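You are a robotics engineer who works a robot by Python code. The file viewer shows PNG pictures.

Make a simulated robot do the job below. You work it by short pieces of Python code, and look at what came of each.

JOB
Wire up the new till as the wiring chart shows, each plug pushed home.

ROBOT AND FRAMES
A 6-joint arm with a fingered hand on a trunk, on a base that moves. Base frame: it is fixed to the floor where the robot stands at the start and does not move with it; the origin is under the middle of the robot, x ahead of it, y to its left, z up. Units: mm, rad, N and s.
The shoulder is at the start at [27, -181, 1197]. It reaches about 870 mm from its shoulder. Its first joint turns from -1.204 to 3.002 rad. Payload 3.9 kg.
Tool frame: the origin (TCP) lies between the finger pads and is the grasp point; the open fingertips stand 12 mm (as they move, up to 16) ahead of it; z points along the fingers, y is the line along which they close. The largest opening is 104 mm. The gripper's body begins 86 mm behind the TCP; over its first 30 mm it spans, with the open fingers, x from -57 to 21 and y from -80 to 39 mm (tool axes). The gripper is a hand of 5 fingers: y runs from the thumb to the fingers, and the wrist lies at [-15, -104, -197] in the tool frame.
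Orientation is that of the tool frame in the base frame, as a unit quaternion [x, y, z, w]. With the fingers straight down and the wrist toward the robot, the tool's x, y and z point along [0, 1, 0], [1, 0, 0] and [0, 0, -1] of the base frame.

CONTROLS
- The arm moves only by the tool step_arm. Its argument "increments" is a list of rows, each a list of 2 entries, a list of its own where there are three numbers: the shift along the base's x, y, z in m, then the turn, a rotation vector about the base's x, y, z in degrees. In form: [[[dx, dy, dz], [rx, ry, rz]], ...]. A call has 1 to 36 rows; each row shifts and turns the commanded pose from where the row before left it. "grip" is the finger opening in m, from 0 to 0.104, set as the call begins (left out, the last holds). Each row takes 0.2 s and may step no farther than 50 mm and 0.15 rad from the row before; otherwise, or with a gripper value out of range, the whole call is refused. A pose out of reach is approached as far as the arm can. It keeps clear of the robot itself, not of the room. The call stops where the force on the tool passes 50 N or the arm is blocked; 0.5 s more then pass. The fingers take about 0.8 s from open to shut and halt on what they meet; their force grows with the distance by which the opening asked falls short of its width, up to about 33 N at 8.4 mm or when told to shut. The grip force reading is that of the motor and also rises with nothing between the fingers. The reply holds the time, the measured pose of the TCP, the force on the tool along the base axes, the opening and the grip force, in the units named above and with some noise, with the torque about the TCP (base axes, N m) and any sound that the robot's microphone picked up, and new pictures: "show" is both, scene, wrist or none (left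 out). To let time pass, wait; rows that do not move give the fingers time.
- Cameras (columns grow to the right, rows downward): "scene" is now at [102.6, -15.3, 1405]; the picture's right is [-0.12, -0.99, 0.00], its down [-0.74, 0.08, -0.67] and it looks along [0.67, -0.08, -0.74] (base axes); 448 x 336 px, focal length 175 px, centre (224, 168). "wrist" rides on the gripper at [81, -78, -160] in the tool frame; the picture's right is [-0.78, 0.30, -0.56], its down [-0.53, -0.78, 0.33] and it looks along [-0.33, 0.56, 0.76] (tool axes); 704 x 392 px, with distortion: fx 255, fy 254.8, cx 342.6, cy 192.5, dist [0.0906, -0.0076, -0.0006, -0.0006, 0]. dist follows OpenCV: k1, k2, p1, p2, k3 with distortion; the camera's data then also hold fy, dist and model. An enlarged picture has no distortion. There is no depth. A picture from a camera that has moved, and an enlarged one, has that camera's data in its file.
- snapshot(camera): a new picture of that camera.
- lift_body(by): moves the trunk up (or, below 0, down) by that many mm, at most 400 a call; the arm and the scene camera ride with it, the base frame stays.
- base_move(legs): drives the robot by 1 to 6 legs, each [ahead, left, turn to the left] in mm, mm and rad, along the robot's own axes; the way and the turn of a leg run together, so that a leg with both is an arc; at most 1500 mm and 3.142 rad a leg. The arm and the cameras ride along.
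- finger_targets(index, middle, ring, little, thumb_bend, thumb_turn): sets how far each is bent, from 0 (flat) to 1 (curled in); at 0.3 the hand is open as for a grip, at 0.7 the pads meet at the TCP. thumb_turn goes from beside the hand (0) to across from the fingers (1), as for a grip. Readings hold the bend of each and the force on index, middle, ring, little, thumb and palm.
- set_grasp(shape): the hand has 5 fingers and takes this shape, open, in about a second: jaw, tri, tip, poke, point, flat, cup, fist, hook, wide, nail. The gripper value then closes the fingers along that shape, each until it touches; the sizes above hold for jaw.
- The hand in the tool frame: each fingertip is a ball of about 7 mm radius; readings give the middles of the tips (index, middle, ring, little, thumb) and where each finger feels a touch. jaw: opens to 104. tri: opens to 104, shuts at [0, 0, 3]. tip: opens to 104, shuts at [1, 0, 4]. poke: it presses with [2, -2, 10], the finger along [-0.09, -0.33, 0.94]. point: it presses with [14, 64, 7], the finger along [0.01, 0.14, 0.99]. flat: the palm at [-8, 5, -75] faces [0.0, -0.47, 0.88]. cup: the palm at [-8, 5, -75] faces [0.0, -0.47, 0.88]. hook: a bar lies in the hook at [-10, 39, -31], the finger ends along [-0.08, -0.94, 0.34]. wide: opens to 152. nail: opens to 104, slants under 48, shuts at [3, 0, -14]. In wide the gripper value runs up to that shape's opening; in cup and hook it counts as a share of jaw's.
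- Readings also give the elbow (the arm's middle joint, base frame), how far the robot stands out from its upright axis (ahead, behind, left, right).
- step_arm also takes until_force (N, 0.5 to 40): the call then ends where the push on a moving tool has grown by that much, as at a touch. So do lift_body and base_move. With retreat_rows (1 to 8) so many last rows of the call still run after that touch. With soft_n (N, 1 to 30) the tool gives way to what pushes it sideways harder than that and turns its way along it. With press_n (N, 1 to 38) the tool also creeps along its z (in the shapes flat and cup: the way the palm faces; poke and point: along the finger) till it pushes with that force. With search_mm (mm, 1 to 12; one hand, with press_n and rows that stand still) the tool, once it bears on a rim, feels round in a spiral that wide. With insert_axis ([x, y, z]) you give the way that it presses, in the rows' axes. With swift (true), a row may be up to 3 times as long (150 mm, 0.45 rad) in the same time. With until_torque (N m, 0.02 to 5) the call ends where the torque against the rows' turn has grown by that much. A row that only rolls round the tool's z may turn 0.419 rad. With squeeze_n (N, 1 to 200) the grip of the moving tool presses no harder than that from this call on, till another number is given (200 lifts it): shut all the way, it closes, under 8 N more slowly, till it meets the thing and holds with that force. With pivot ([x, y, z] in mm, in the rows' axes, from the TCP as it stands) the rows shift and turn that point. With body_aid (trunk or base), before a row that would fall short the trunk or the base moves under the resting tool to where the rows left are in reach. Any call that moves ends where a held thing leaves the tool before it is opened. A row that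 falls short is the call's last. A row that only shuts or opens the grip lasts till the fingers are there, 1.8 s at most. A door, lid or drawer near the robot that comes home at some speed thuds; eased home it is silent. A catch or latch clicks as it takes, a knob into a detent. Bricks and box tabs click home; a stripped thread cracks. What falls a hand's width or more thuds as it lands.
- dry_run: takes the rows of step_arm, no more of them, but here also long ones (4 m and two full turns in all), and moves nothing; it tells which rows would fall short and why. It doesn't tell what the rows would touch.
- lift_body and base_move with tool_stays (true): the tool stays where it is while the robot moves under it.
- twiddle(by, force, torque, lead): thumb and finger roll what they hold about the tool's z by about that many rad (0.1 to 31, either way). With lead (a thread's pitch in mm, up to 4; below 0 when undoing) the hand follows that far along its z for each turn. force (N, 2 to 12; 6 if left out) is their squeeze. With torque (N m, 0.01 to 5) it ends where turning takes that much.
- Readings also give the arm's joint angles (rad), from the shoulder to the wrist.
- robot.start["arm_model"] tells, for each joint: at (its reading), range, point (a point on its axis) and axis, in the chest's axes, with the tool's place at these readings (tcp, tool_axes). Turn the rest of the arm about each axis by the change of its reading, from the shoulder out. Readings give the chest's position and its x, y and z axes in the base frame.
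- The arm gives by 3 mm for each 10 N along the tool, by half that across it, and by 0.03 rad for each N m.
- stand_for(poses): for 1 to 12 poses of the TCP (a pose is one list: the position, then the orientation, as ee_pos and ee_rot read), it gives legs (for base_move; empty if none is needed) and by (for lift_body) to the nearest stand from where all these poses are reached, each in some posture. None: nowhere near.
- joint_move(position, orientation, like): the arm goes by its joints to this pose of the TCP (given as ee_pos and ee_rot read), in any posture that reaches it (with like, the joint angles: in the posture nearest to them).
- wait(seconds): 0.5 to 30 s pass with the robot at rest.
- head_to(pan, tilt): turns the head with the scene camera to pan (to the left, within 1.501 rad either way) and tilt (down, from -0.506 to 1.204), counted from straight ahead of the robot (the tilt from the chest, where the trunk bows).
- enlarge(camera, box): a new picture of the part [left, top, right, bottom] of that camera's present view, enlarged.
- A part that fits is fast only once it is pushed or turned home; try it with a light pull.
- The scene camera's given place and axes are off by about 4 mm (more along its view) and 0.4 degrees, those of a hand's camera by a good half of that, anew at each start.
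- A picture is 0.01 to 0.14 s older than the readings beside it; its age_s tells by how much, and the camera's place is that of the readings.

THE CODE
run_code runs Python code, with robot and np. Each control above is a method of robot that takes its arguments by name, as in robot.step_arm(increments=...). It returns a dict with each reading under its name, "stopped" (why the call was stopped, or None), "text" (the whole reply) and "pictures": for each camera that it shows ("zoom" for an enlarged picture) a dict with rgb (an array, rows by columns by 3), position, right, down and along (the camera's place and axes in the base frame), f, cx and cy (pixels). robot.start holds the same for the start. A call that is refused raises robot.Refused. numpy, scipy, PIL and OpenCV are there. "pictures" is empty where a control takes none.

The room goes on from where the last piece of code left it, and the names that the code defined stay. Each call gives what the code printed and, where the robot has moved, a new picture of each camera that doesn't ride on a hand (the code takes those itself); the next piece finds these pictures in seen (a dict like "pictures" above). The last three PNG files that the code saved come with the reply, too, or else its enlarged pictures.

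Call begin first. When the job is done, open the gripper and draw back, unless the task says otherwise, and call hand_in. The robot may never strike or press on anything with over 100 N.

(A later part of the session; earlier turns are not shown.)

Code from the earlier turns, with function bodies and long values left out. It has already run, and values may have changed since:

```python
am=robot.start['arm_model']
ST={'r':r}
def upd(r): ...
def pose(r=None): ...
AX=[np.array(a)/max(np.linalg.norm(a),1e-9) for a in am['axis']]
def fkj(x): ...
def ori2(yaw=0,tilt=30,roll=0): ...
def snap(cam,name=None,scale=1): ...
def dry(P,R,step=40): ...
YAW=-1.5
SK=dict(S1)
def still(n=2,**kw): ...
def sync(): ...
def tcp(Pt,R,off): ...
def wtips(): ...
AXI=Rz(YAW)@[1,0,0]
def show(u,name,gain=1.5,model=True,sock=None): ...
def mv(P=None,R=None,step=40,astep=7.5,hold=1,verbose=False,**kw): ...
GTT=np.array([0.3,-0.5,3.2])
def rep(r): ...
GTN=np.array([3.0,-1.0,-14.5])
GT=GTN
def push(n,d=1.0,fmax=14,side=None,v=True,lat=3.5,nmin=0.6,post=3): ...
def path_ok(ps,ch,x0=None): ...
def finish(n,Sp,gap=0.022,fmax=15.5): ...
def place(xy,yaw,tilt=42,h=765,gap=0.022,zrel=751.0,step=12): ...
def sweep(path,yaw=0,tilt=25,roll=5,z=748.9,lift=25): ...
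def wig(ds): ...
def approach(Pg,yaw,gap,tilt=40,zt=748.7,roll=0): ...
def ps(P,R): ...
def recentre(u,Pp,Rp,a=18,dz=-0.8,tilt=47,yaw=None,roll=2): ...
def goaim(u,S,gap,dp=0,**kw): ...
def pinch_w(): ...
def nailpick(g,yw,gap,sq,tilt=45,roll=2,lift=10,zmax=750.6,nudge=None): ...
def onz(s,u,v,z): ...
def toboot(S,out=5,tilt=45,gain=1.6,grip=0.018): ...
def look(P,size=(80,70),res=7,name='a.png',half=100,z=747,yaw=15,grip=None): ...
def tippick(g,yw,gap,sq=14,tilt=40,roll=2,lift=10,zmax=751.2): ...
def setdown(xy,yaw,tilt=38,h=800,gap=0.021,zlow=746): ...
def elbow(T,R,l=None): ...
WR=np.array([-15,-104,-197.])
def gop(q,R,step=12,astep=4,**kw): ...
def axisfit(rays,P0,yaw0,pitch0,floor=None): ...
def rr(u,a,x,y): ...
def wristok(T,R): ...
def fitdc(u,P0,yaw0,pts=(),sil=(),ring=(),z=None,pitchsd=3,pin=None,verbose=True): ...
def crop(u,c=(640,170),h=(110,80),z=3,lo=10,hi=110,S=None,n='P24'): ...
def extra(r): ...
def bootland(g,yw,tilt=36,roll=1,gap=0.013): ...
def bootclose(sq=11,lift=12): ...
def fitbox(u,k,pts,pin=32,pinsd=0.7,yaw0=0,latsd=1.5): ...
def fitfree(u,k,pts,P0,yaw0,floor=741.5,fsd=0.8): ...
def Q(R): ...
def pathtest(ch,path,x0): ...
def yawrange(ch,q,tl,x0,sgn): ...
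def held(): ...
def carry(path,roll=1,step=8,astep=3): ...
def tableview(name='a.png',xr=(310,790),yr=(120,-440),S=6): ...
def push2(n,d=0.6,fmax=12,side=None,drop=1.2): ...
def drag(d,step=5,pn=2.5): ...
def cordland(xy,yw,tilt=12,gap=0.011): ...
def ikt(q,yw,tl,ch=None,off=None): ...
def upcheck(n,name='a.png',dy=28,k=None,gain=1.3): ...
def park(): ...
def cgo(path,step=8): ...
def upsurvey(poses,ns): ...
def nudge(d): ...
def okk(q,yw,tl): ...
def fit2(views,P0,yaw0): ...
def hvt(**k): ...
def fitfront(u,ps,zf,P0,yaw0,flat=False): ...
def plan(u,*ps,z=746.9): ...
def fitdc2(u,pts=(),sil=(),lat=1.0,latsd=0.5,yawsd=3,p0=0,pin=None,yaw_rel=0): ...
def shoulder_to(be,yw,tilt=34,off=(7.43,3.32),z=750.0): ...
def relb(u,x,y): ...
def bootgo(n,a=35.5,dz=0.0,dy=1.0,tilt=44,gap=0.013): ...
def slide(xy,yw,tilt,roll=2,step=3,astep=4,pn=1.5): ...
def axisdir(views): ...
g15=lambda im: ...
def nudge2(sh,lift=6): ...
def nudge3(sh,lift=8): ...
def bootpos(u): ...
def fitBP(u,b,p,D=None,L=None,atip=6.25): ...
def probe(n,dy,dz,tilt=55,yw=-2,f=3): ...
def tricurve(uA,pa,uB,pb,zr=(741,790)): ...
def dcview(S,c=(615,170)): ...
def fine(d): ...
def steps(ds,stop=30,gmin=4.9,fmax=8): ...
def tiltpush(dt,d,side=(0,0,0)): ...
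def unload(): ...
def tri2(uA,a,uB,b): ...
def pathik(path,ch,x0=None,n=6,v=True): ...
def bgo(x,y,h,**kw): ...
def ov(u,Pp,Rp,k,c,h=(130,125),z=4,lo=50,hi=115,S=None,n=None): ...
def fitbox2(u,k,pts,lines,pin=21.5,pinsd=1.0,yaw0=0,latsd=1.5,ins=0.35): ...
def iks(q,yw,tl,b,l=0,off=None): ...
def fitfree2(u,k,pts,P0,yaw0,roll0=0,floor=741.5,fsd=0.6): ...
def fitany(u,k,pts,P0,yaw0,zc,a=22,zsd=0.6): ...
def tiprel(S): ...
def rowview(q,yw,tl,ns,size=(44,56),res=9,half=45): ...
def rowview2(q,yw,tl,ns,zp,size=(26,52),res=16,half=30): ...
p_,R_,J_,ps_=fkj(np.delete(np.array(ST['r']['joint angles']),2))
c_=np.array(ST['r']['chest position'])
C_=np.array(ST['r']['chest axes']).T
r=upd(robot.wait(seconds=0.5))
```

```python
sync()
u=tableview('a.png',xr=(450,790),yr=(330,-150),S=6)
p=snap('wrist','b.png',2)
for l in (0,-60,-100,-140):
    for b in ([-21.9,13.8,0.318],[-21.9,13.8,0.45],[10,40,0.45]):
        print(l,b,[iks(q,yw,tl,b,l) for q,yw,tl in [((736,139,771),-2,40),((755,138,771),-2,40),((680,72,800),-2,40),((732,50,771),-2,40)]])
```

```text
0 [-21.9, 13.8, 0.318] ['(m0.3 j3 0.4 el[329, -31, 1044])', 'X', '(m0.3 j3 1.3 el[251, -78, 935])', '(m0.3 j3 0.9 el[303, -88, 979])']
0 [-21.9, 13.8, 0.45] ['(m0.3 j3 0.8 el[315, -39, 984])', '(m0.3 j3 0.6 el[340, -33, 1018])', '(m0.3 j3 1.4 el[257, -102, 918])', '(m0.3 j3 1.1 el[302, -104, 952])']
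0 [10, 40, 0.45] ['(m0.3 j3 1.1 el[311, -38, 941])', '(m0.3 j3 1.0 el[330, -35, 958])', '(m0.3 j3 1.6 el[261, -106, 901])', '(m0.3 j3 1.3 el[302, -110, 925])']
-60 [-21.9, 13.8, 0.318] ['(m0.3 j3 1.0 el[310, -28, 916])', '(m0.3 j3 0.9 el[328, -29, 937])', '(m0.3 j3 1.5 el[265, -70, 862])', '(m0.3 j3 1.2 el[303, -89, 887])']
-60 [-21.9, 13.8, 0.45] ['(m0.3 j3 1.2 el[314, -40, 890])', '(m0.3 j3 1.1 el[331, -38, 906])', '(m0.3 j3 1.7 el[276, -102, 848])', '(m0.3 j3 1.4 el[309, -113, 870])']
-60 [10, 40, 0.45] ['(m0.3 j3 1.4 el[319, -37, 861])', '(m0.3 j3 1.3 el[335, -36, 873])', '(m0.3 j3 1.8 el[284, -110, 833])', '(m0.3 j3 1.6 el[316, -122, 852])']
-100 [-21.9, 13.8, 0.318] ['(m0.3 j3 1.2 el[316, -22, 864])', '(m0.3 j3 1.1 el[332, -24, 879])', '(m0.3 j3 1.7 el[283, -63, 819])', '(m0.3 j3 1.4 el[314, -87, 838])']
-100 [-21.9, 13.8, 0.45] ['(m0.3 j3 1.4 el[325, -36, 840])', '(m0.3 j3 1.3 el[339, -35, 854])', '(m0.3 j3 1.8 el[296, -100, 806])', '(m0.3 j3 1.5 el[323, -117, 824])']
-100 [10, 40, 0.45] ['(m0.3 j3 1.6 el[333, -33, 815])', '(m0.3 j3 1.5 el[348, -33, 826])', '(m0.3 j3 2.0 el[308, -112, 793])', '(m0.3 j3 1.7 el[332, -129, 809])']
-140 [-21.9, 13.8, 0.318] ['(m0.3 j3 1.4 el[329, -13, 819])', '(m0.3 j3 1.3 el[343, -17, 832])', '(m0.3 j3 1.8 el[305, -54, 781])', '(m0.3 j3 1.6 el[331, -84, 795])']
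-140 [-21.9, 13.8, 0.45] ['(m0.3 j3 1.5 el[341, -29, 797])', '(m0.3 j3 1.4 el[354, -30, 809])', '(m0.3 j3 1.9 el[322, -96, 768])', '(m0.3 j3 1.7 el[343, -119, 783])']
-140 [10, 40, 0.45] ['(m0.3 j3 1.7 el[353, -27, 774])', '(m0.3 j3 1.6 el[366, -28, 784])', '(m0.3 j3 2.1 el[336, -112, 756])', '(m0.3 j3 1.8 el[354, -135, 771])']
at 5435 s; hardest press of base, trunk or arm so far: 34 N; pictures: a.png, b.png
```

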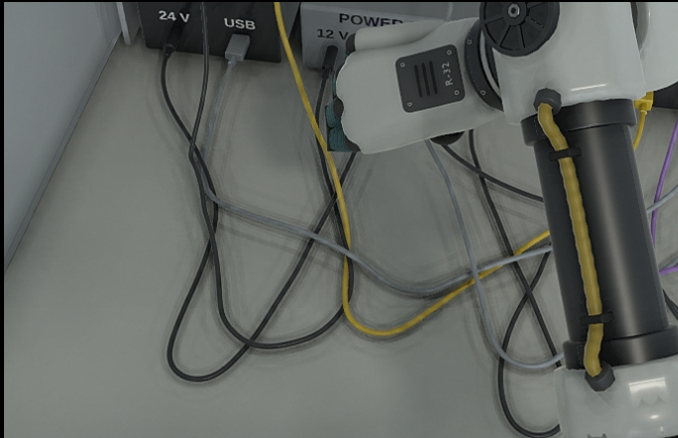

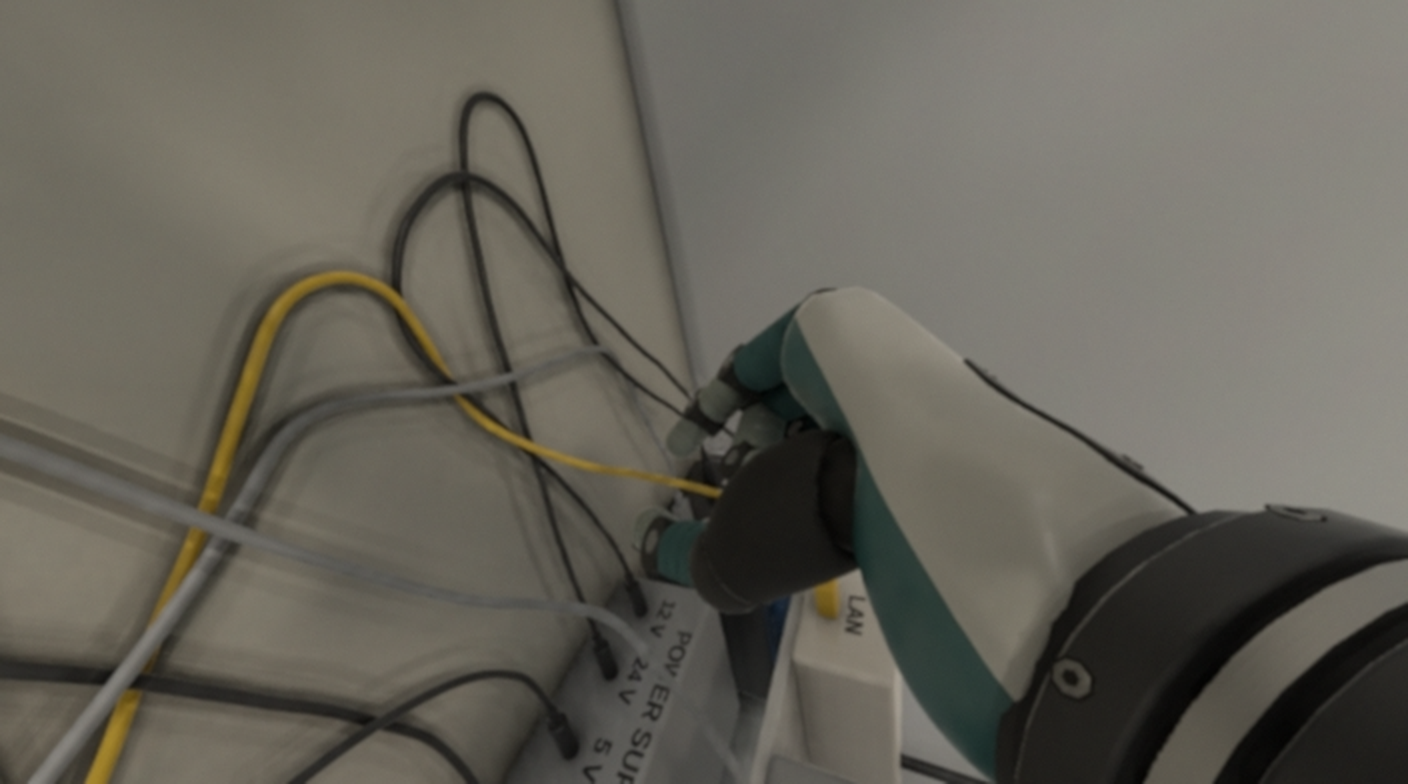

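```python
r=upd(robot.lift_body(by=-60,tool_stays=True)); sync(); print(r['stopped'],r['ee_pos'],r['wrist_force'],r['chest position'],r['elbow'])
print(pinch_w())
R=ori2(-2,40,1)
for q in [(620,72,860),(660,70,830),(680,72,800),(700,137,795),(736,139,771),(752,138,771)]:
    T=tcp(q,R,GT); print(q,dry(T,R)[:80],wristok(T,R),elbow(T,R))
p=snap('scene'); 
u=tableview('a.png',xr=(450,790),yr=(330,-150),S=6)
```

```text
None [585.6, 74.9, 862.3] [-0.3, -0.3, -0.7] [-14.5, 11.8, 1141.3] [263.3, -97.1, 865.4]
[587.65  75.49 859.45]
(620, 72, 860) every row is in reach (np.True_, array([ 499.,  -30., 1021.]), 278) (1.84, 859)
(660, 70, 830) every row is in reach (np.True_, array([539., -32., 991.]), 231) (1.65, 867)
(680, 72, 800) every row is in reach (np.True_, array([559., -30., 961.]), 206) (1.51, 871)
(700, 137, 795) every row is in reach (np.True_, array([579.,  35., 956.]), 187) (1.26, 900)
(736, 139, 771) every row is in reach (np.True_, array([615.,  37., 932.]), 150) (0.98, 928)
(752, 138, 771) every row is in reach (np.True_, array([631.,  36., 932.]), 134) (0.85, 947)
at 5436 s; hardest press of base, trunk or arm so far: 34 N; pictures: scene, a.png
```

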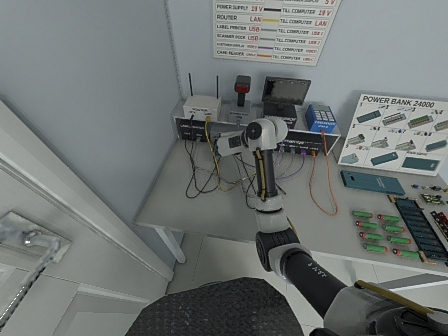

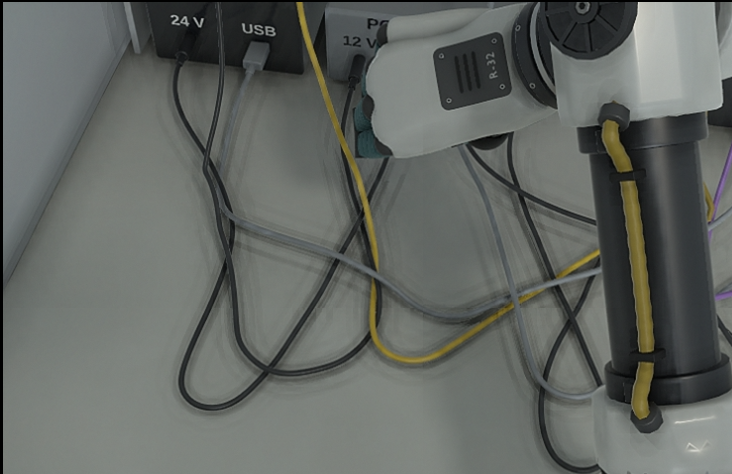

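```python
still(4,grip=0.013)
def go(path,step=8,roll=1,flim=3.5):
    for q,yw,tl in path:
        R=ori2(yw,tl,roll); T=tcp(q,R,GT); t=dry(T,R)
        if 'short' in t: print('STOP',q,t[:150]); return False
        r=mv(T,R,step=step,astep=3,hold=3); F=np.array(r.get('mean force',r['wrist_force'])); print(q,F,r['finger forces'],r['stopped'] or '',extra(r) or '')
        if r['stopped'] or np.linalg.norm(F)>flim: return False
    return True
go([((600,74,860),-2,40),((640,72,835),-2,40),((675,75,805),-2,40)])
p=snap('wrist','b.png',2)
u=tableview('a.png',xr=(450,790),yr=(330,-150),S=6)
```

```text
(600, 74, 860) [ 0.13 -0.12 -0.14] [0.0, 0.0, 0.0, 0.1, 0.0, 0.0]  
(640, 72, 835) [-0.17  0.27 -0.37] [0.0, 0.0, 0.0, 0.0, 0.0, 0.0]  
(675, 75, 805) [ 0.17 -0.14  0.27] [0.0, 0.0, 0.1, 0.1, 0.0, 0.0]
at 5443 s; hardest press of base, trunk or arm so far: 34 N; pictures: scene, b.png, a.png
```

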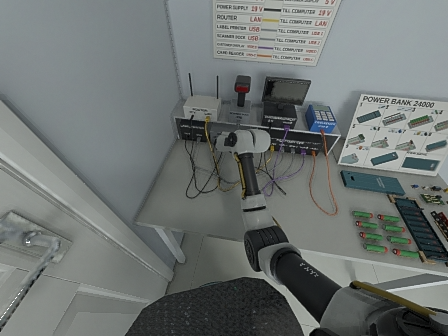

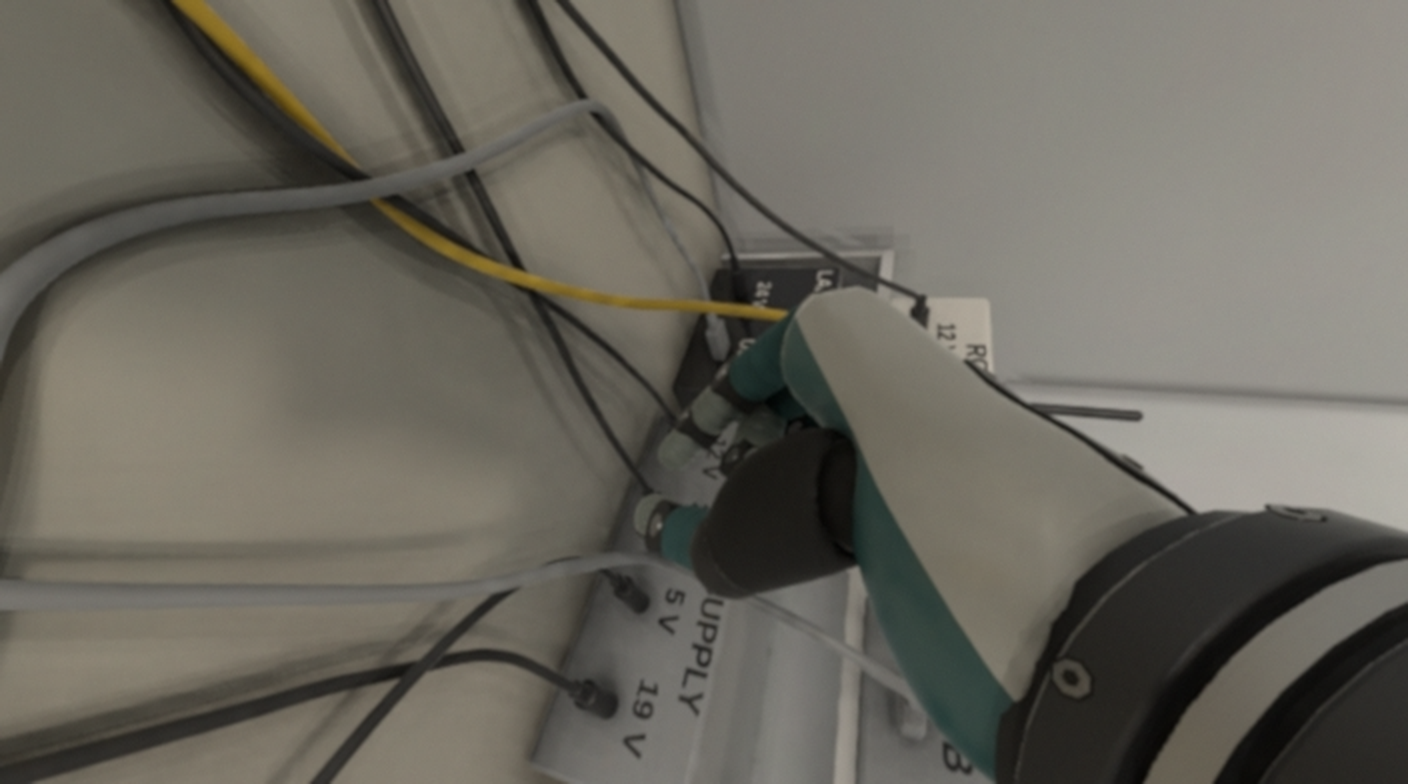

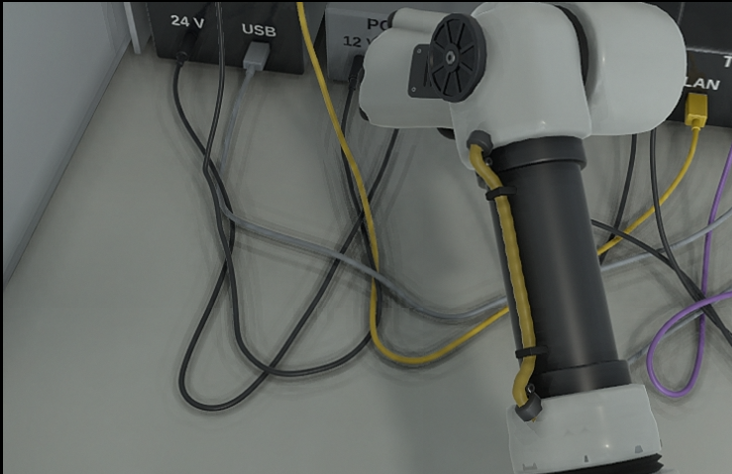

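```python
go([((690,100,797),-2,40),((700,120,795),-2,40),((708,140,792),-2,40)],step=6)
p=snap('wrist','b.png',2)
u=hvt(); show(u,'c.png',model=False,gain=1.8,sock='S12')
u=tableview('a.png',xr=(450,790),yr=(330,-150),S=6)
```

```text
(690, 100, 797) [0.   0.23 0.06] [0.1, 0.1, 0.0, 0.1, 0.1, 0.1]  
(700, 120, 795) [-0.1   0.03 -0.16] [0.1, 0.0, 0.0, 0.0, 0.0, 0.1]  
(708, 140, 792) [-0.37  0.34 -0.03] [0.0, 0.0, 0.0, 0.0, 0.0, 0.0]
at 5449 s; hardest press of base, trunk or arm so far: 34 N; pictures: scene, b.png, c.png, a.png
```

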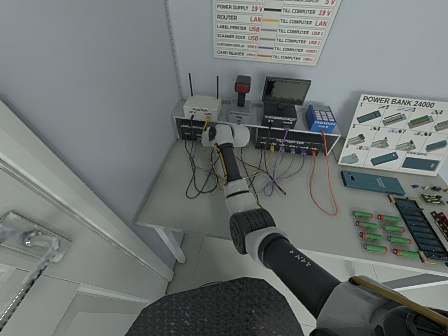

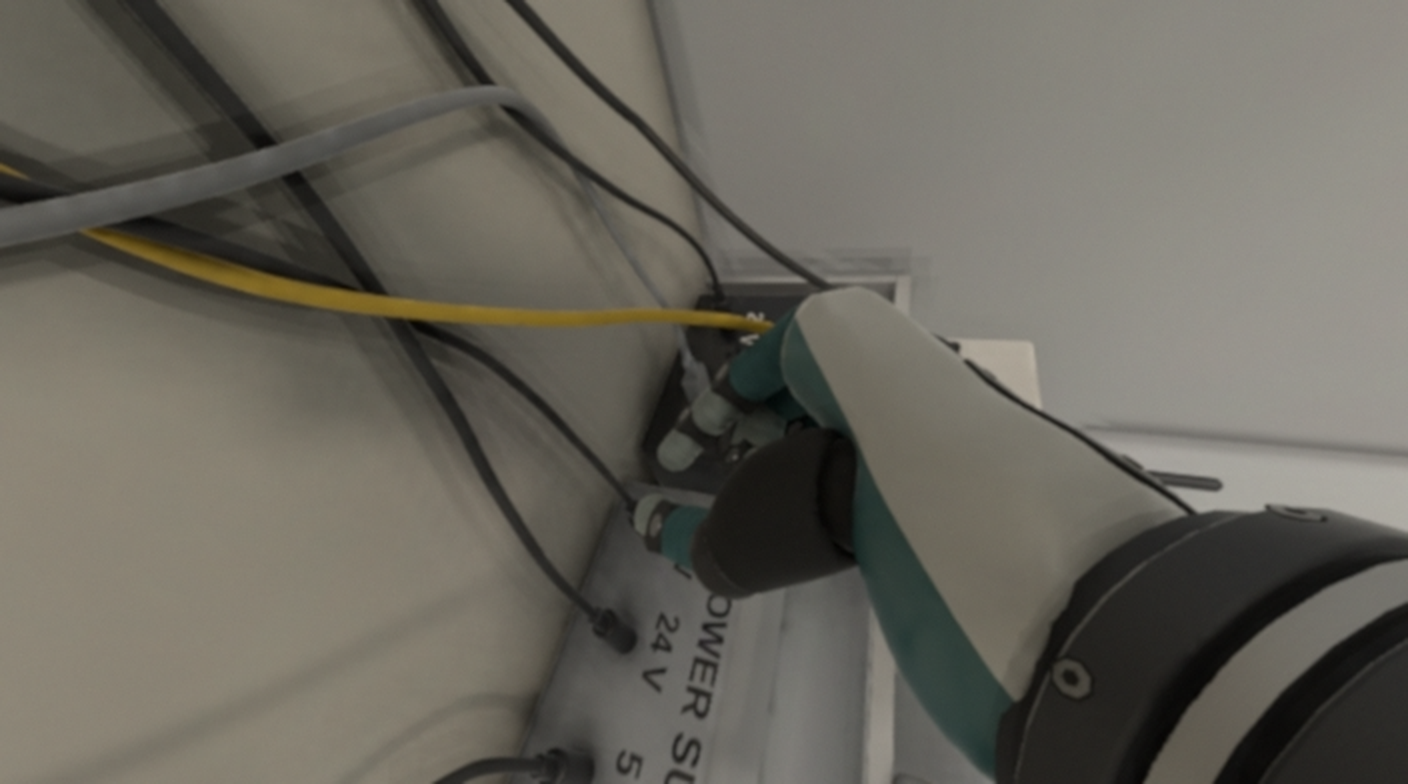

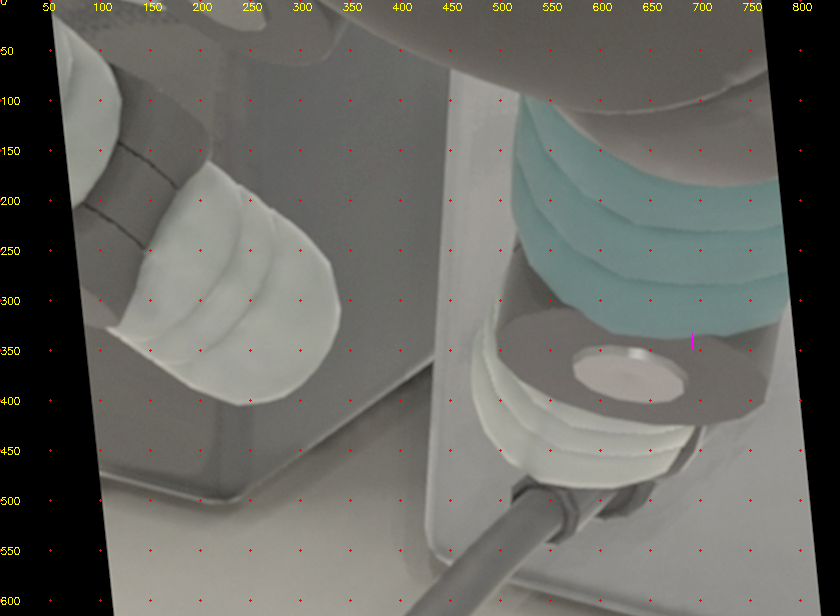

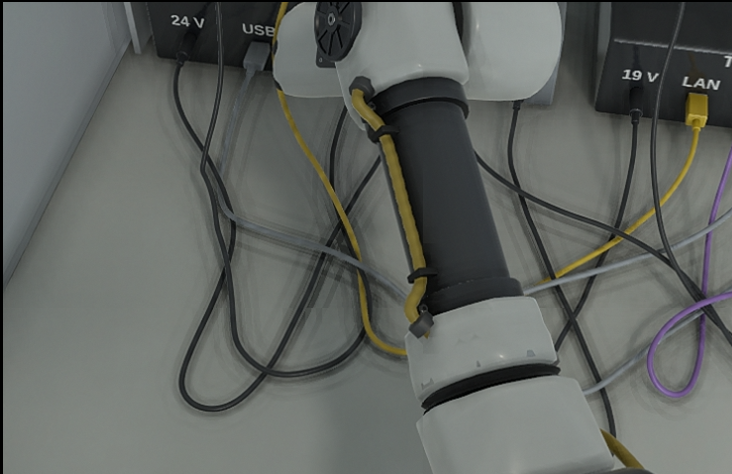

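```python
R=ori2(YAW,40,1); g=SK['S12']-AXI*37+[0,0.5,1.0]; T=tcp(g,R,GT); print(g)
r=mv(T+[-4,0,14],R,step=6); r=mv(T+[0,0,14],R,step=6); rep(r)
u0=hvt()
r=mv(T,R,step=2,until_force=2); rep(r); u=hvt(); show(u,'a.png',model=False,gain=1.8,sock='S12'); show(u0,'b.png',model=False,gain=1.8,sock='S12')
```

```text
[734.47 139.43 770.71]
pos [733.6, 140.1, 787.3] F [0.3, 0.1, -0.3] gap 9.8 ff [0.1, 0.0, 0.0, 0.1, 0.0] mid [735.66 139.32 784.08]  
pos [731.5, 140.2, 772.5] F [-0.3, -0.4, 0.2] gap 9.8 ff [0.0, 0.0, 0.0, 0.0, 0.1] mid [733.56 139.42 769.28]
at 5454 s; hardest press of base, trunk or arm so far: 34 N; pictures: scene, a.png, b.png
```

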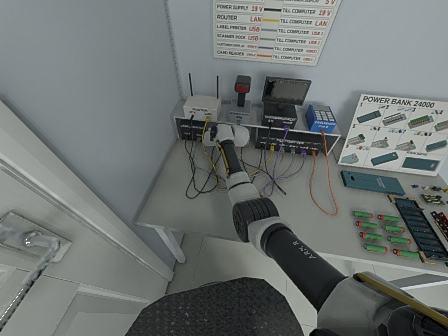

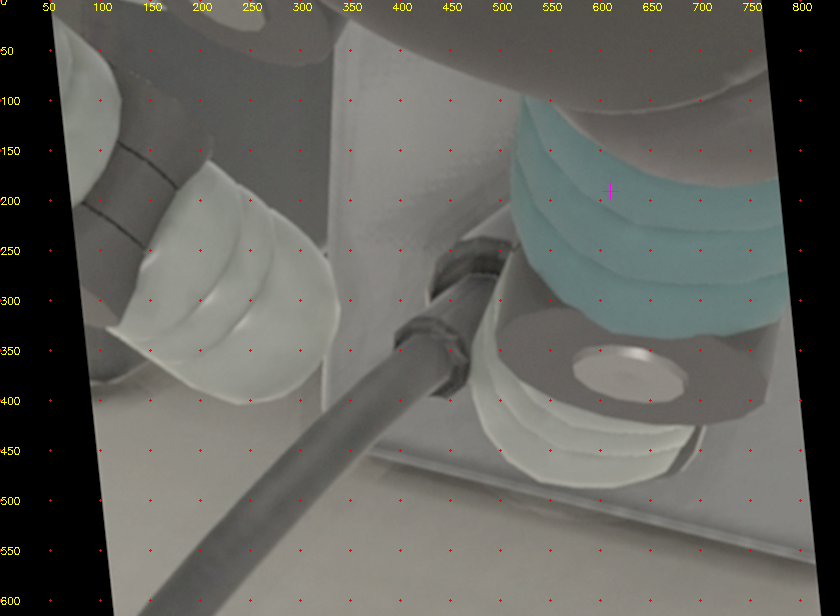

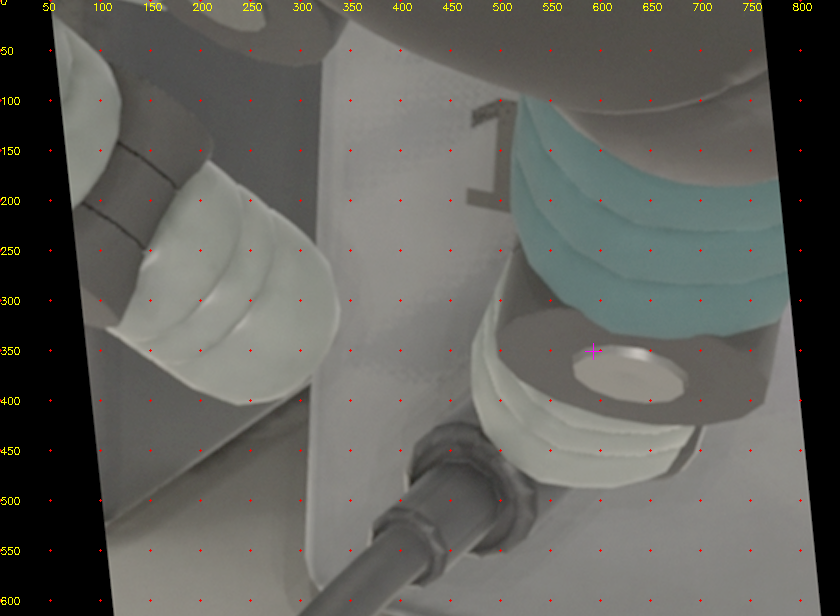

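```python
fine(AXI*2+[0,0,0.3]); fine(AXI*2)
u0=hvt(); show(u0,'b.png',model=False,gain=1.8,sock='S12')
r=still(8,grip=0.0,squeeze_n=6); rep(r)
u=hvt(); show(u,'a.png',model=False,gain=1.8,sock='S12')
```

```text
F [0.05, -0.15, 0.2] [0.0, 0.0, 0.1, 0.0, 0.0] 9.8 
F [-0.08, -0.09, -0.07] [0.1, 0.0, 0.1, 0.0, 0.1] 9.8 
pos [736.9, 139.0, 773.5] F [-0.89, -0.46, 0.47] gap 0.1 ff [3.7, 0.0, 0.0, 0.0, 4.1] mid [739.12 137.72 769.97] touch: [[1.4, 2.1, 6.4], -, -, -, [1.0, -4.9, 6.3]]
at 5459 s; hardest press of base, trunk or arm so far: 34 N; pictures: scene, b.png, a.png
```

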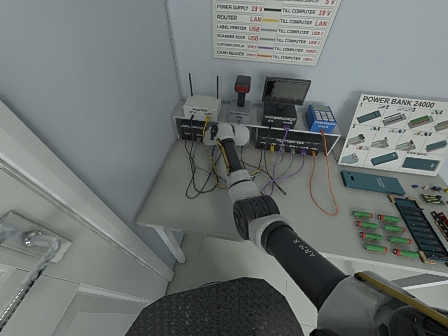

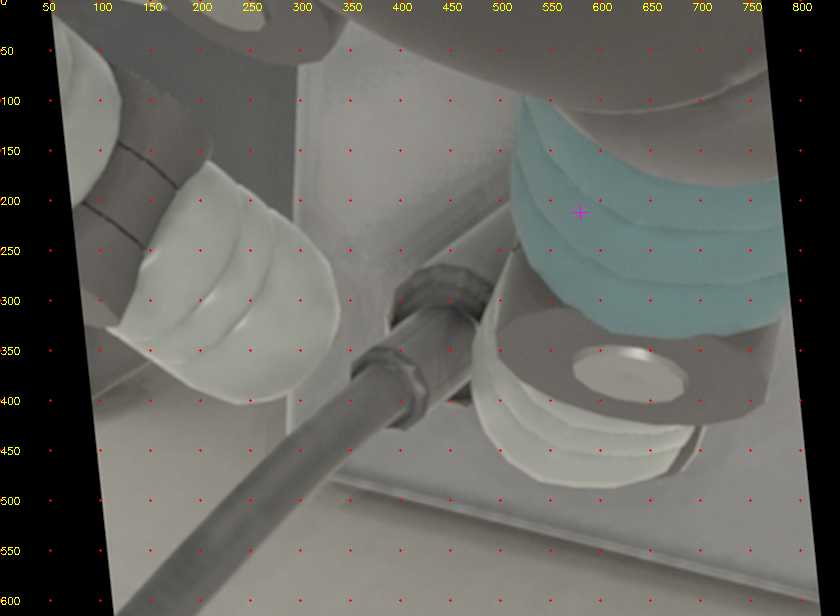

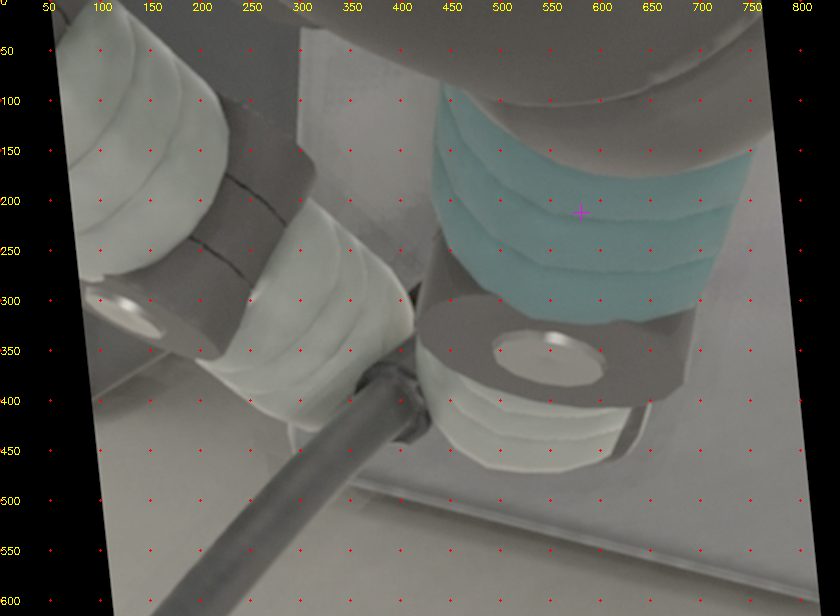

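```python
r=still(5,grip=0.0,squeeze_n=14); rep(r)
s=push(8,d=0.8,fmax=9); print(s); rep(ST['r'])
u=hvt(); show(u,'a.png',model=False,gain=1.8,sock='S12')
```

```text
pos [736.8, 139.0, 773.6] F [-0.78, -0.38, 0.55] gap 0.1 ff [5.8, 0.1, 0.0, 0.0, 6.3] mid [739.34 137.57 769.29] touch: [[2.4, 1.9, 5.5], -, -, -, [0.5, -3.3, 6.1]] 
1: x737 F(-1.7 -0.4 0.9) N6/9 | 2: x737 F(-2.9 -0.5 2.3) N0/0
False
pos [737.3, 140.9, 774.6] F [-2.94, -0.53, 2.32] gap 0.1 ff [0.1, 0.1, 0.0, 0.0, 0.1] mid [739.   139.79 771.09]
at 5463 s; hardest press of base, trunk or arm so far: 34 N; pictures: scene, a.png
```

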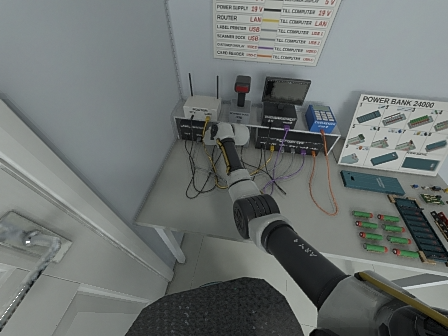

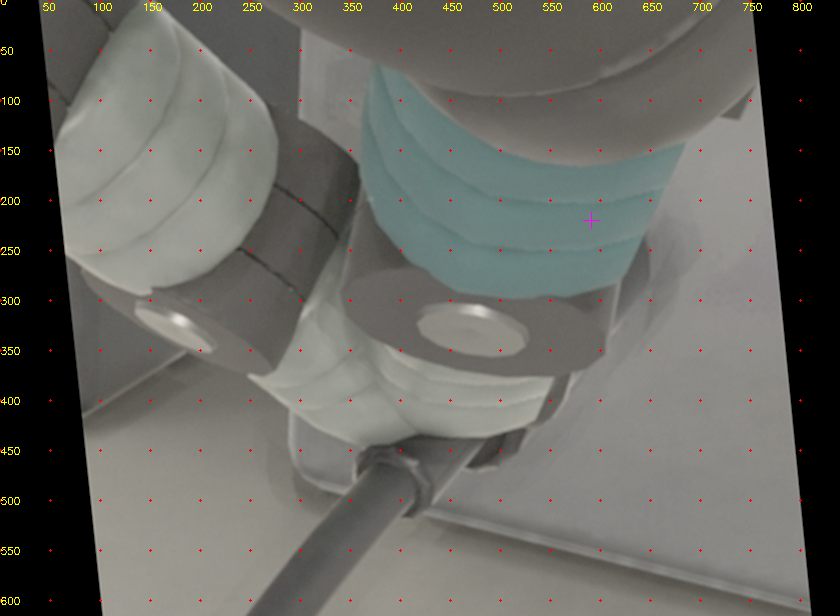

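```python
fine([-1.5,0,1.0])
r=still(5,grip=0.013); rep(r)
R=ori2(YAW,40,1); g=SK['S12']-AXI*34.5+[0,0.3,-2.0]; T=tcp(g,R,GT)
r=mv(T,R,step=2,until_force=2); rep(r); r=still(3); rep(r)
u=hvt(); show(u,'a.png',model=False,gain=1.8,sock='S12')
```

```text
F [-1.59, -0.07, 2.06] [0.0, 0.0, 0.0, 0.0, 0.0] 0.1 
pos [736.4, 140.4, 774.6] F [-0.49, -0.25, 0.46] gap 12.3 ff [0.0, 0.0, 0.1, 0.0, 0.1] mid [738.25 139.66 772.57]  
pos [734.8, 141.6, 770.2] F [0.1, 0.5, 0.1] gap 12.3 ff [0.0, 0.1, 0.0, 0.0, 0.0] mid [736.65 140.86 768.17]  
pos [734.6, 141.6, 770.0] F [0.2, -0.06, 0.12] gap 12.3 ff [0.0, 0.0, 0.1, 0.1, 0.1] mid [736.45 140.86 767.97]
at 5468 s; hardest press of base, trunk or arm so far: 34 N; pictures: scene, a.png
```

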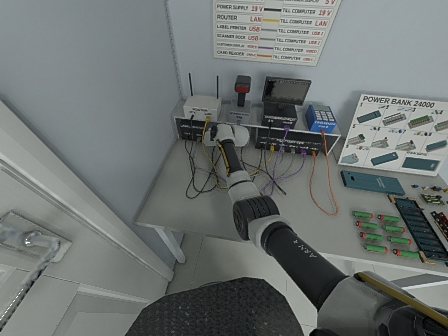

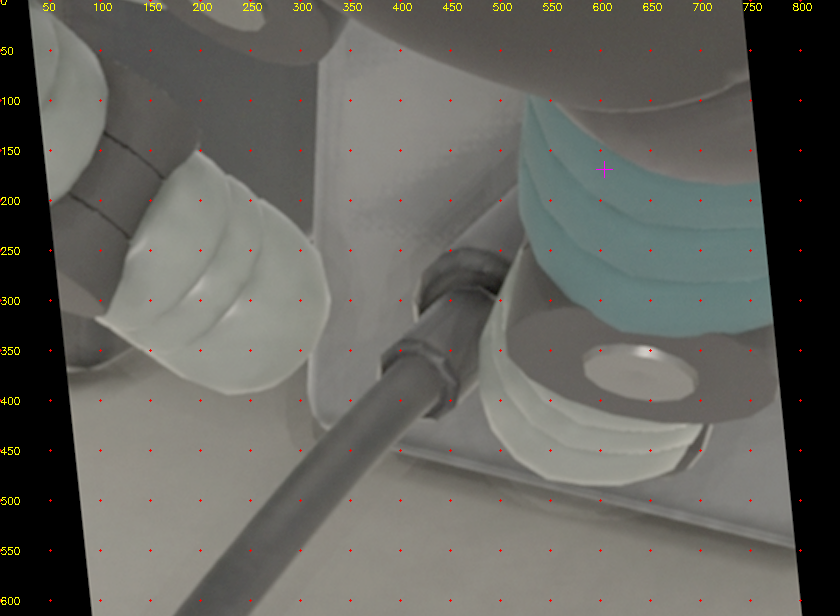

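```python
def tinfo():
    r=ST['r']; P,R=pose(); i,t=wtips(); tc=r.get('touch')
    out=[]
    if tc:
        for k,b in ((0,i),(4,t)):
            if k<len(tc) and tc[k] is not None and not isinstance(tc[k],str):
                w=P+R@np.array(tc[k],float); out.append((k,w.round(1).tolist(),(w-b).round(1).tolist()))
    print('touch',out,'balls',i.round(1),t.round(1),'F',r.get('mean force'),r['finger forces'][0],r['finger forces'][4],r['finger_gap'])
fine([0.5,-1.5,-1.0])
r=still(8,grip=0.0,squeeze_n=5); tinfo()
u=hvt(); show(u,'a.png',model=False,gain=1.8,sock='S12')
```

```text
F [0.06, -0.13, -0.02] [0.0, 0.0, 0.0, 0.1, 0.0] 12.3 
touch [(0, [737.1, 140.9, 765.0], [-0.5, -4.4, -0.3]), (4, [736.8, 134.8, 766.3], [-1.3, 6.1, 0.1])] balls [737.6 145.3 765.3] [738.2 128.8 766.2] F [-0.59, -0.3, 0.73] 6.2 6.4 0.0
at 5472 s; hardest press of base, trunk or arm so far: 34 N; pictures: scene, a.png
```

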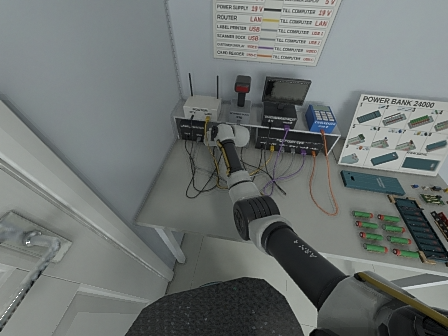

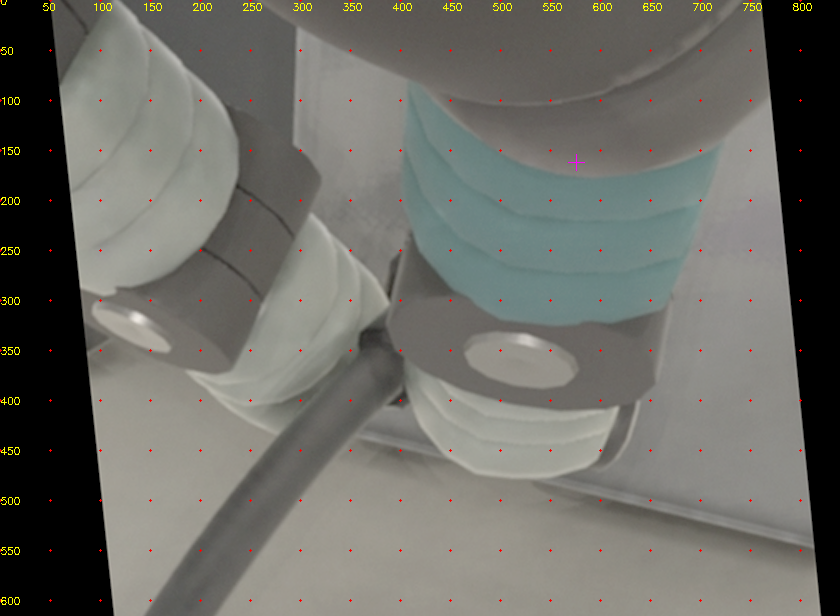

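```python
for k in range(3):
    r=fine([0,0,0.9]); tinfo()
    if r['mean force'][2]<-0.3: break
u=hvt(); show(u,'a.png',model=False,gain=1.8,sock='S12')
```

```text
F [-0.79, 0.15, 1.18] [6.4, 0.0, 0.1, 0.1, 6.3] 0.0 
touch [(0, [737.1, 141.0, 764.7], [-0.3, -4.2, -0.2]), (4, [737.4, 134.0, 766.5], [-0.8, 5.3, 0.5])] balls [737.4 145.2 764.9] [738.2 128.7 766. ] F [-0.79, 0.15, 1.18] 6.4 6.3 0.0
F [-0.76, 0.67, 0.13] [6.3, 0.0, 0.0, 0.0, 6.2] 0.0 
touch [(0, [736.9, 141.9, 765.3], [-0.6, -4.0, 0.1]), (4, [736.4, 135.1, 766.7], [-1.9, 5.8, 0.3])] balls [737.5 145.9 765.3] [738.3 129.4 766.4] F [-0.76, 0.67, 0.13] 6.3 6.2 0.0
F [-1.33, -0.45, -0.06] [6.2, 0.1, 0.0, 0.0, 6.6] 0.0 
touch [(0, [737.6, 139.8, 766.2], [0.0, -4.6, -0.3]), (4, [737.2, 134.6, 767.9], [-1.3, 6.0, 0.7])] balls [737.6 144.4 766.5] [738.5 128.6 767.2] F [-1.33, -0.45, -0.06] 6.2 6.6 0.0
at 5475 s; hardest press of base, trunk or arm so far: 34 N; pictures: scene, a.png
```

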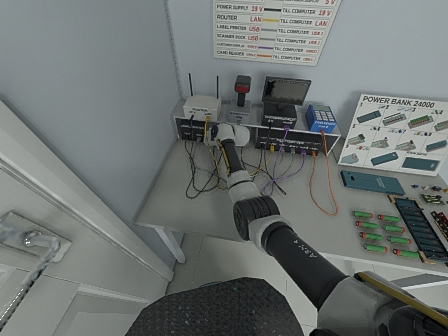

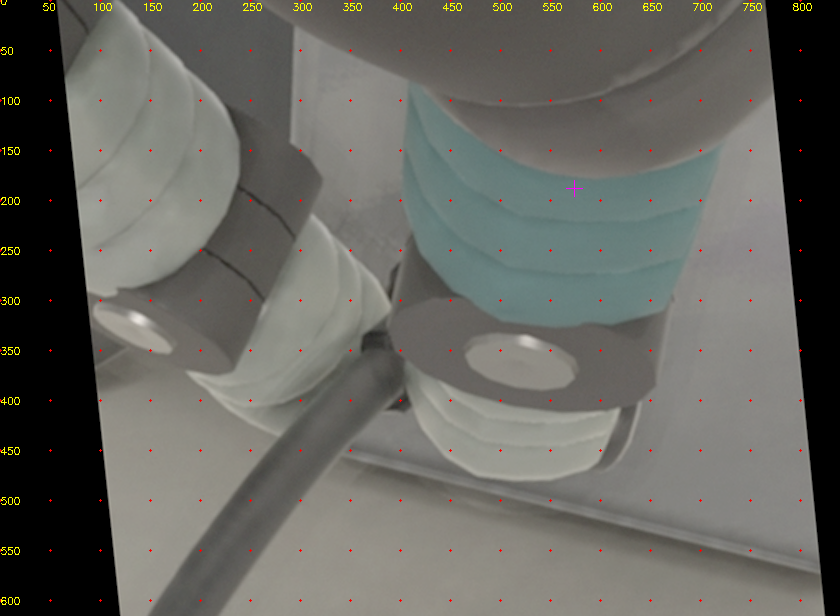

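```python
r=fine([0,0,0.7]); tinfo()
r=still(4,grip=0.0,squeeze_n=10); tinfo()
for k in range(10):
    s=push(1,d=0.8,fmax=14); F=np.array(ST['r']['mean force'])
    if s or -F[0]>8 or np.hypot(F[1],F[2])>2.5 or not held(): break
tinfo()
u=hvt(); show(u,'a.png',model=False,gain=1.8,sock='S12')
```

```text
F [-0.96, 0.45, -0.34] [6.5, 0.0, 0.0, 0.0, 6.2] 0.0 
touch [(0, [738.1, 142.1, 766.8], [-0.6, -4.0, -0.8]), (4, [738.8, 136.8, 769.3], [-0.7, 6.5, 1.0])] balls [738.7 146.1 767.6] [739.6 130.3 768.3] F [-0.96, 0.45, -0.34] 6.5 6.2 0.0
touch [(0, [736.0, 143.7, 766.4], [0.6, -3.5, 2.9]), (4, [739.9, 137.9, 769.8], [0.8, 5.5, 0.5])] balls [735.3 147.2 763.5] [739.1 132.5 769.3] F [-0.27, -0.73, 0.06] 7.7 11.1 0.0
1: x736 F(-0.4 -1.9 -0.6) N8/11
1: x736 F(-2.5 -1.9 0.2) N8/12
1: x737 F(-3.0 -1.6 0.1) N8/12
1: x737 F(-4.9 -1.8 0.5) N9/12
1: x737 F(-5.3 -1.5 0.3) N9/12
1: x737 F(-7.9 -1.8 0.2) N9/13
1: x737 F(-9.4 -2.0 -0.2) N10/14
touch [(0, [735.5, 143.7, 765.9], [1.8, -3.1, 3.1]), (4, [740.3, 138.2, 767.1], [1.3, 6.0, -1.0])] balls [733.6 146.8 762.8] [739.  132.2 768.1] F [-9.4, -2.03, -0.17] 10.0 13.6 0.0
at 5485 s; hardest press of base, trunk or arm so far: 34 N; pictures: scene, a.png
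```

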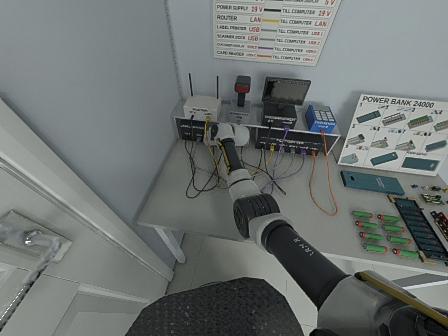

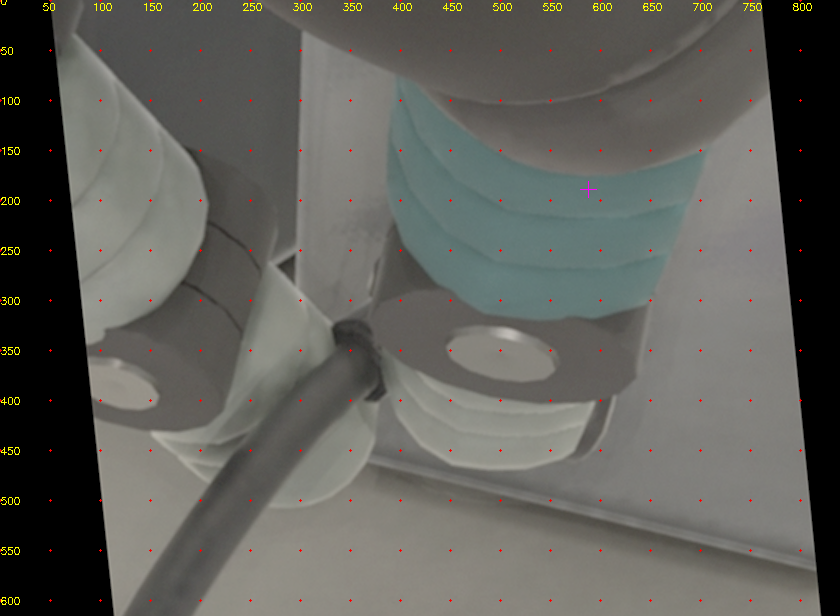

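```python
for k in range(3):
    r=fine([0,-0.9,0]); 
    if r['mean force'][1]>-0.6: break
tinfo()
for k in range(8):
    s=push(1,d=0.8,fmax=14); F=np.array(ST['r']['mean force'])
    if s or -F[0]>13 or np.hypot(F[1],F[2])>2.5 or not held(): break
tinfo()
u=hvt(); show(u,'a.png',model=False,gain=1.8,sock='S12')
```

```text
F [-8.61, -1.74, -0.43] [9.8, 0.1, 0.1, 0.1, 13.1] 0.0 
F [-8.66, -1.79, 0.0] [9.7, 0.0, 0.0, 0.0, 13.0] 0.0 
F [-8.18, -1.14, -0.26] [9.9, 0.0, 0.1, 0.0, 12.2] 0.0 
touch [(0, [735.9, 143.5, 765.7], [1.8, -2.7, 3.0]), (4, [740.0, 137.4, 767.3], [0.6, 5.8, -0.6])] balls [734.1 146.2 762.6] [739.5 131.6 767.9] F [-8.18, -1.14, -0.26] 9.9 12.2 0.0
1: x738 F(-10.1 -1.1 -0.2) N10/13
1: x738 F(-9.9 -1.1 -0.1) N10/13
1: x738 F(-10.0 -1.2 0.1) N10/13
1: x739 F(-11.6 -2.0 0.8) N11/14
1: x739 F(-12.6 -1.3 0.1) N10/14
1: x739 F(-12.7 -1.4 0.7) N10/14
1: x740 F(-13.3 -2.2 0.9) N10/14
touch [(0, [735.8, 142.5, 767.1], [-3.1, -2.4, 4.6]), (4, [742.5, 134.9, 767.8], [1.9, 3.5, 1.3])] balls [739.  144.8 762.5] [740.6 131.4 766.5] F [-13.28, -2.23, 0.86] 10.2 14.5 0.0
at 5494 s; hardest press of base, trunk or arm so far: 34 N; pictures: scene, a.png
```

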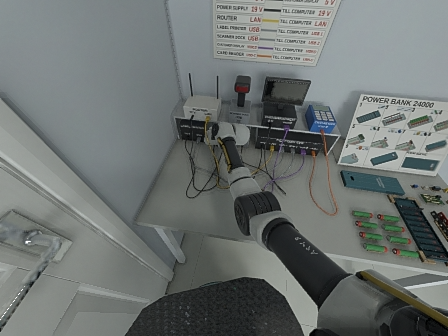

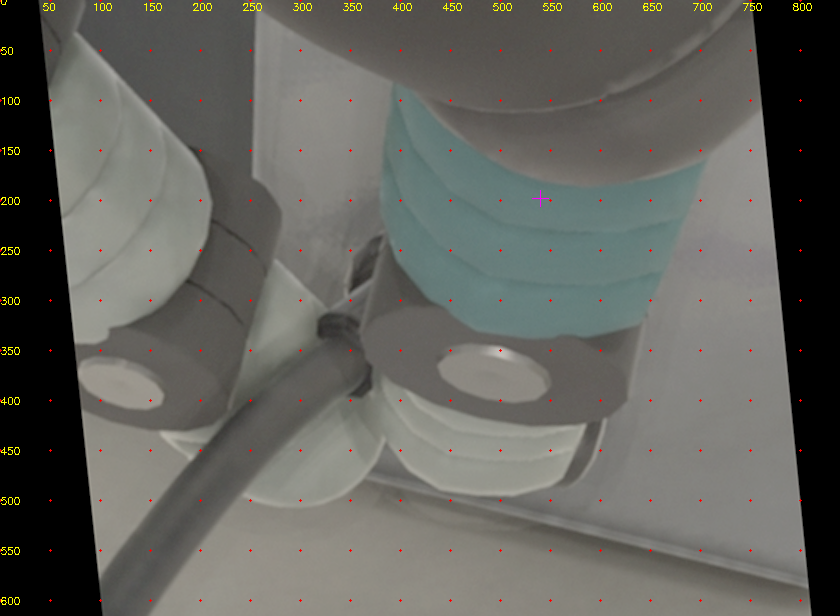

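```python
for k in range(2):
    r=fine([0,-0.9,0.3]); 
    if r['mean force'][1]>-0.8: break
tinfo()
for k in range(6):
    s=push(1,d=0.8,fmax=18); F=np.array(ST['r']['mean force'])
    if s or -F[0]>16.5 or np.hypot(F[1],F[2])>3 or not held(): break
tinfo()
u=hvt(); show(u,'a.png',model=False,gain=1.8,sock='S12')
```

```text
F [-10.36, -1.41, -0.8] [9.2, 0.0, 0.1, 0.0, 13.6] 0.0 
F [-10.37, -1.7, -0.66] [9.4, 0.0, 0.1, 0.1, 13.7] 0.0 
touch [(0, [736.3, 141.0, 767.7], [-3.0, -2.0, 4.2]), (4, [743.7, 134.0, 765.9], [1.2, 2.5, -0.6])] balls [739.3 143.  763.6] [742.5 131.5 766.5] F [-10.37, -1.7, -0.66] 9.4 13.7 0.0
1: x742 F(-11.9 -2.5 -0.5) N9/14
1: x742 F(-12.2 -1.7 -0.5) N10/14
1: x743 F(-13.4 -1.9 0.1) N10/14
1: x743 F(-13.0 -1.6 -0.5) N10/14
1: x745 F(-13.9 -1.6 -2.1) N9/14
1: x745 F(-14.1 -0.9 -1.8) N9/14
touch [(0, [738.4, 140.7, 769.3], [-4.6, -0.7, 7.6]), (4, [744.2, 134.0, 767.8], [0.9, 2.1, 2.5])] balls [743.  141.4 761.7] [743.3 131.9 765.2] F [-14.09, -0.91, -1.78] 9.3 13.7 0.0
at 5502 s; hardest press of base, trunk or arm so far: 34 N; pictures: scene, a.png
```

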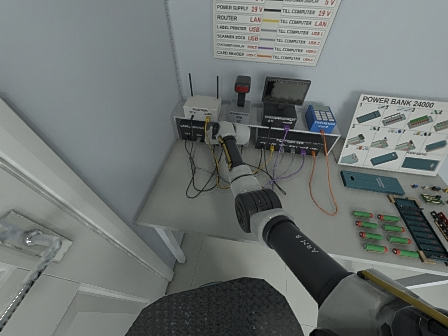

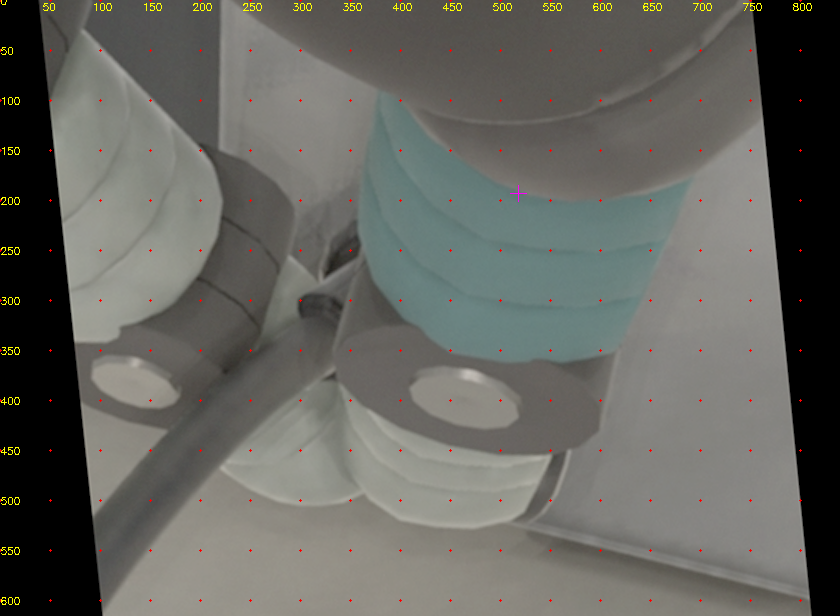

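```python
unload(); tinfo()
r=still(6,grip=0.016); tinfo()
R=ori2(YAW,40,1); g=SK['S12']-AXI*42+[0,1.5,14]; T=tcp(g,R,GT)
r=mv(T,R,step=2,until_force=2.5); rep(r)
R=ori2(YAW,36,1); g=SK['S12']-AXI*50+[0,30,25]; T=tcp(g,R,GT)
print(dry(T,R))
u=hvt(); show(u,'a.png',model=False,gain=1.8,sock='S12')
```

```text
unloaded [-0.43, -0.52, -3.5]
touch [(0, [736.3, 138.7, 772.5], [-4.5, -0.6, 8.9]), (4, [743.0, 132.2, 771.1], [1.1, 2.9, 3.5])] balls [740.8 139.3 763.6] [741.9 129.3 767.6] F [-0.43, -0.52, -3.5] 8.2 12.1 0.0
touch [] balls [746.1 149.7 769.9] [745.  118.6 770.7] F [-0.54, -0.06, -0.75] 0.0 0.0 18.3
pos [727.5, 141.3, 787.9] F [-0.4, -0.2, -0.5] gap 18.3 ff [0.0, 0.0, 0.1, 0.1, 0.0] mid [729.5  140.72 785.09]  
every row is in reach
at 5512 s; hardest press of base, trunk or arm so far: 34 N; pictures: scene, a.png
```

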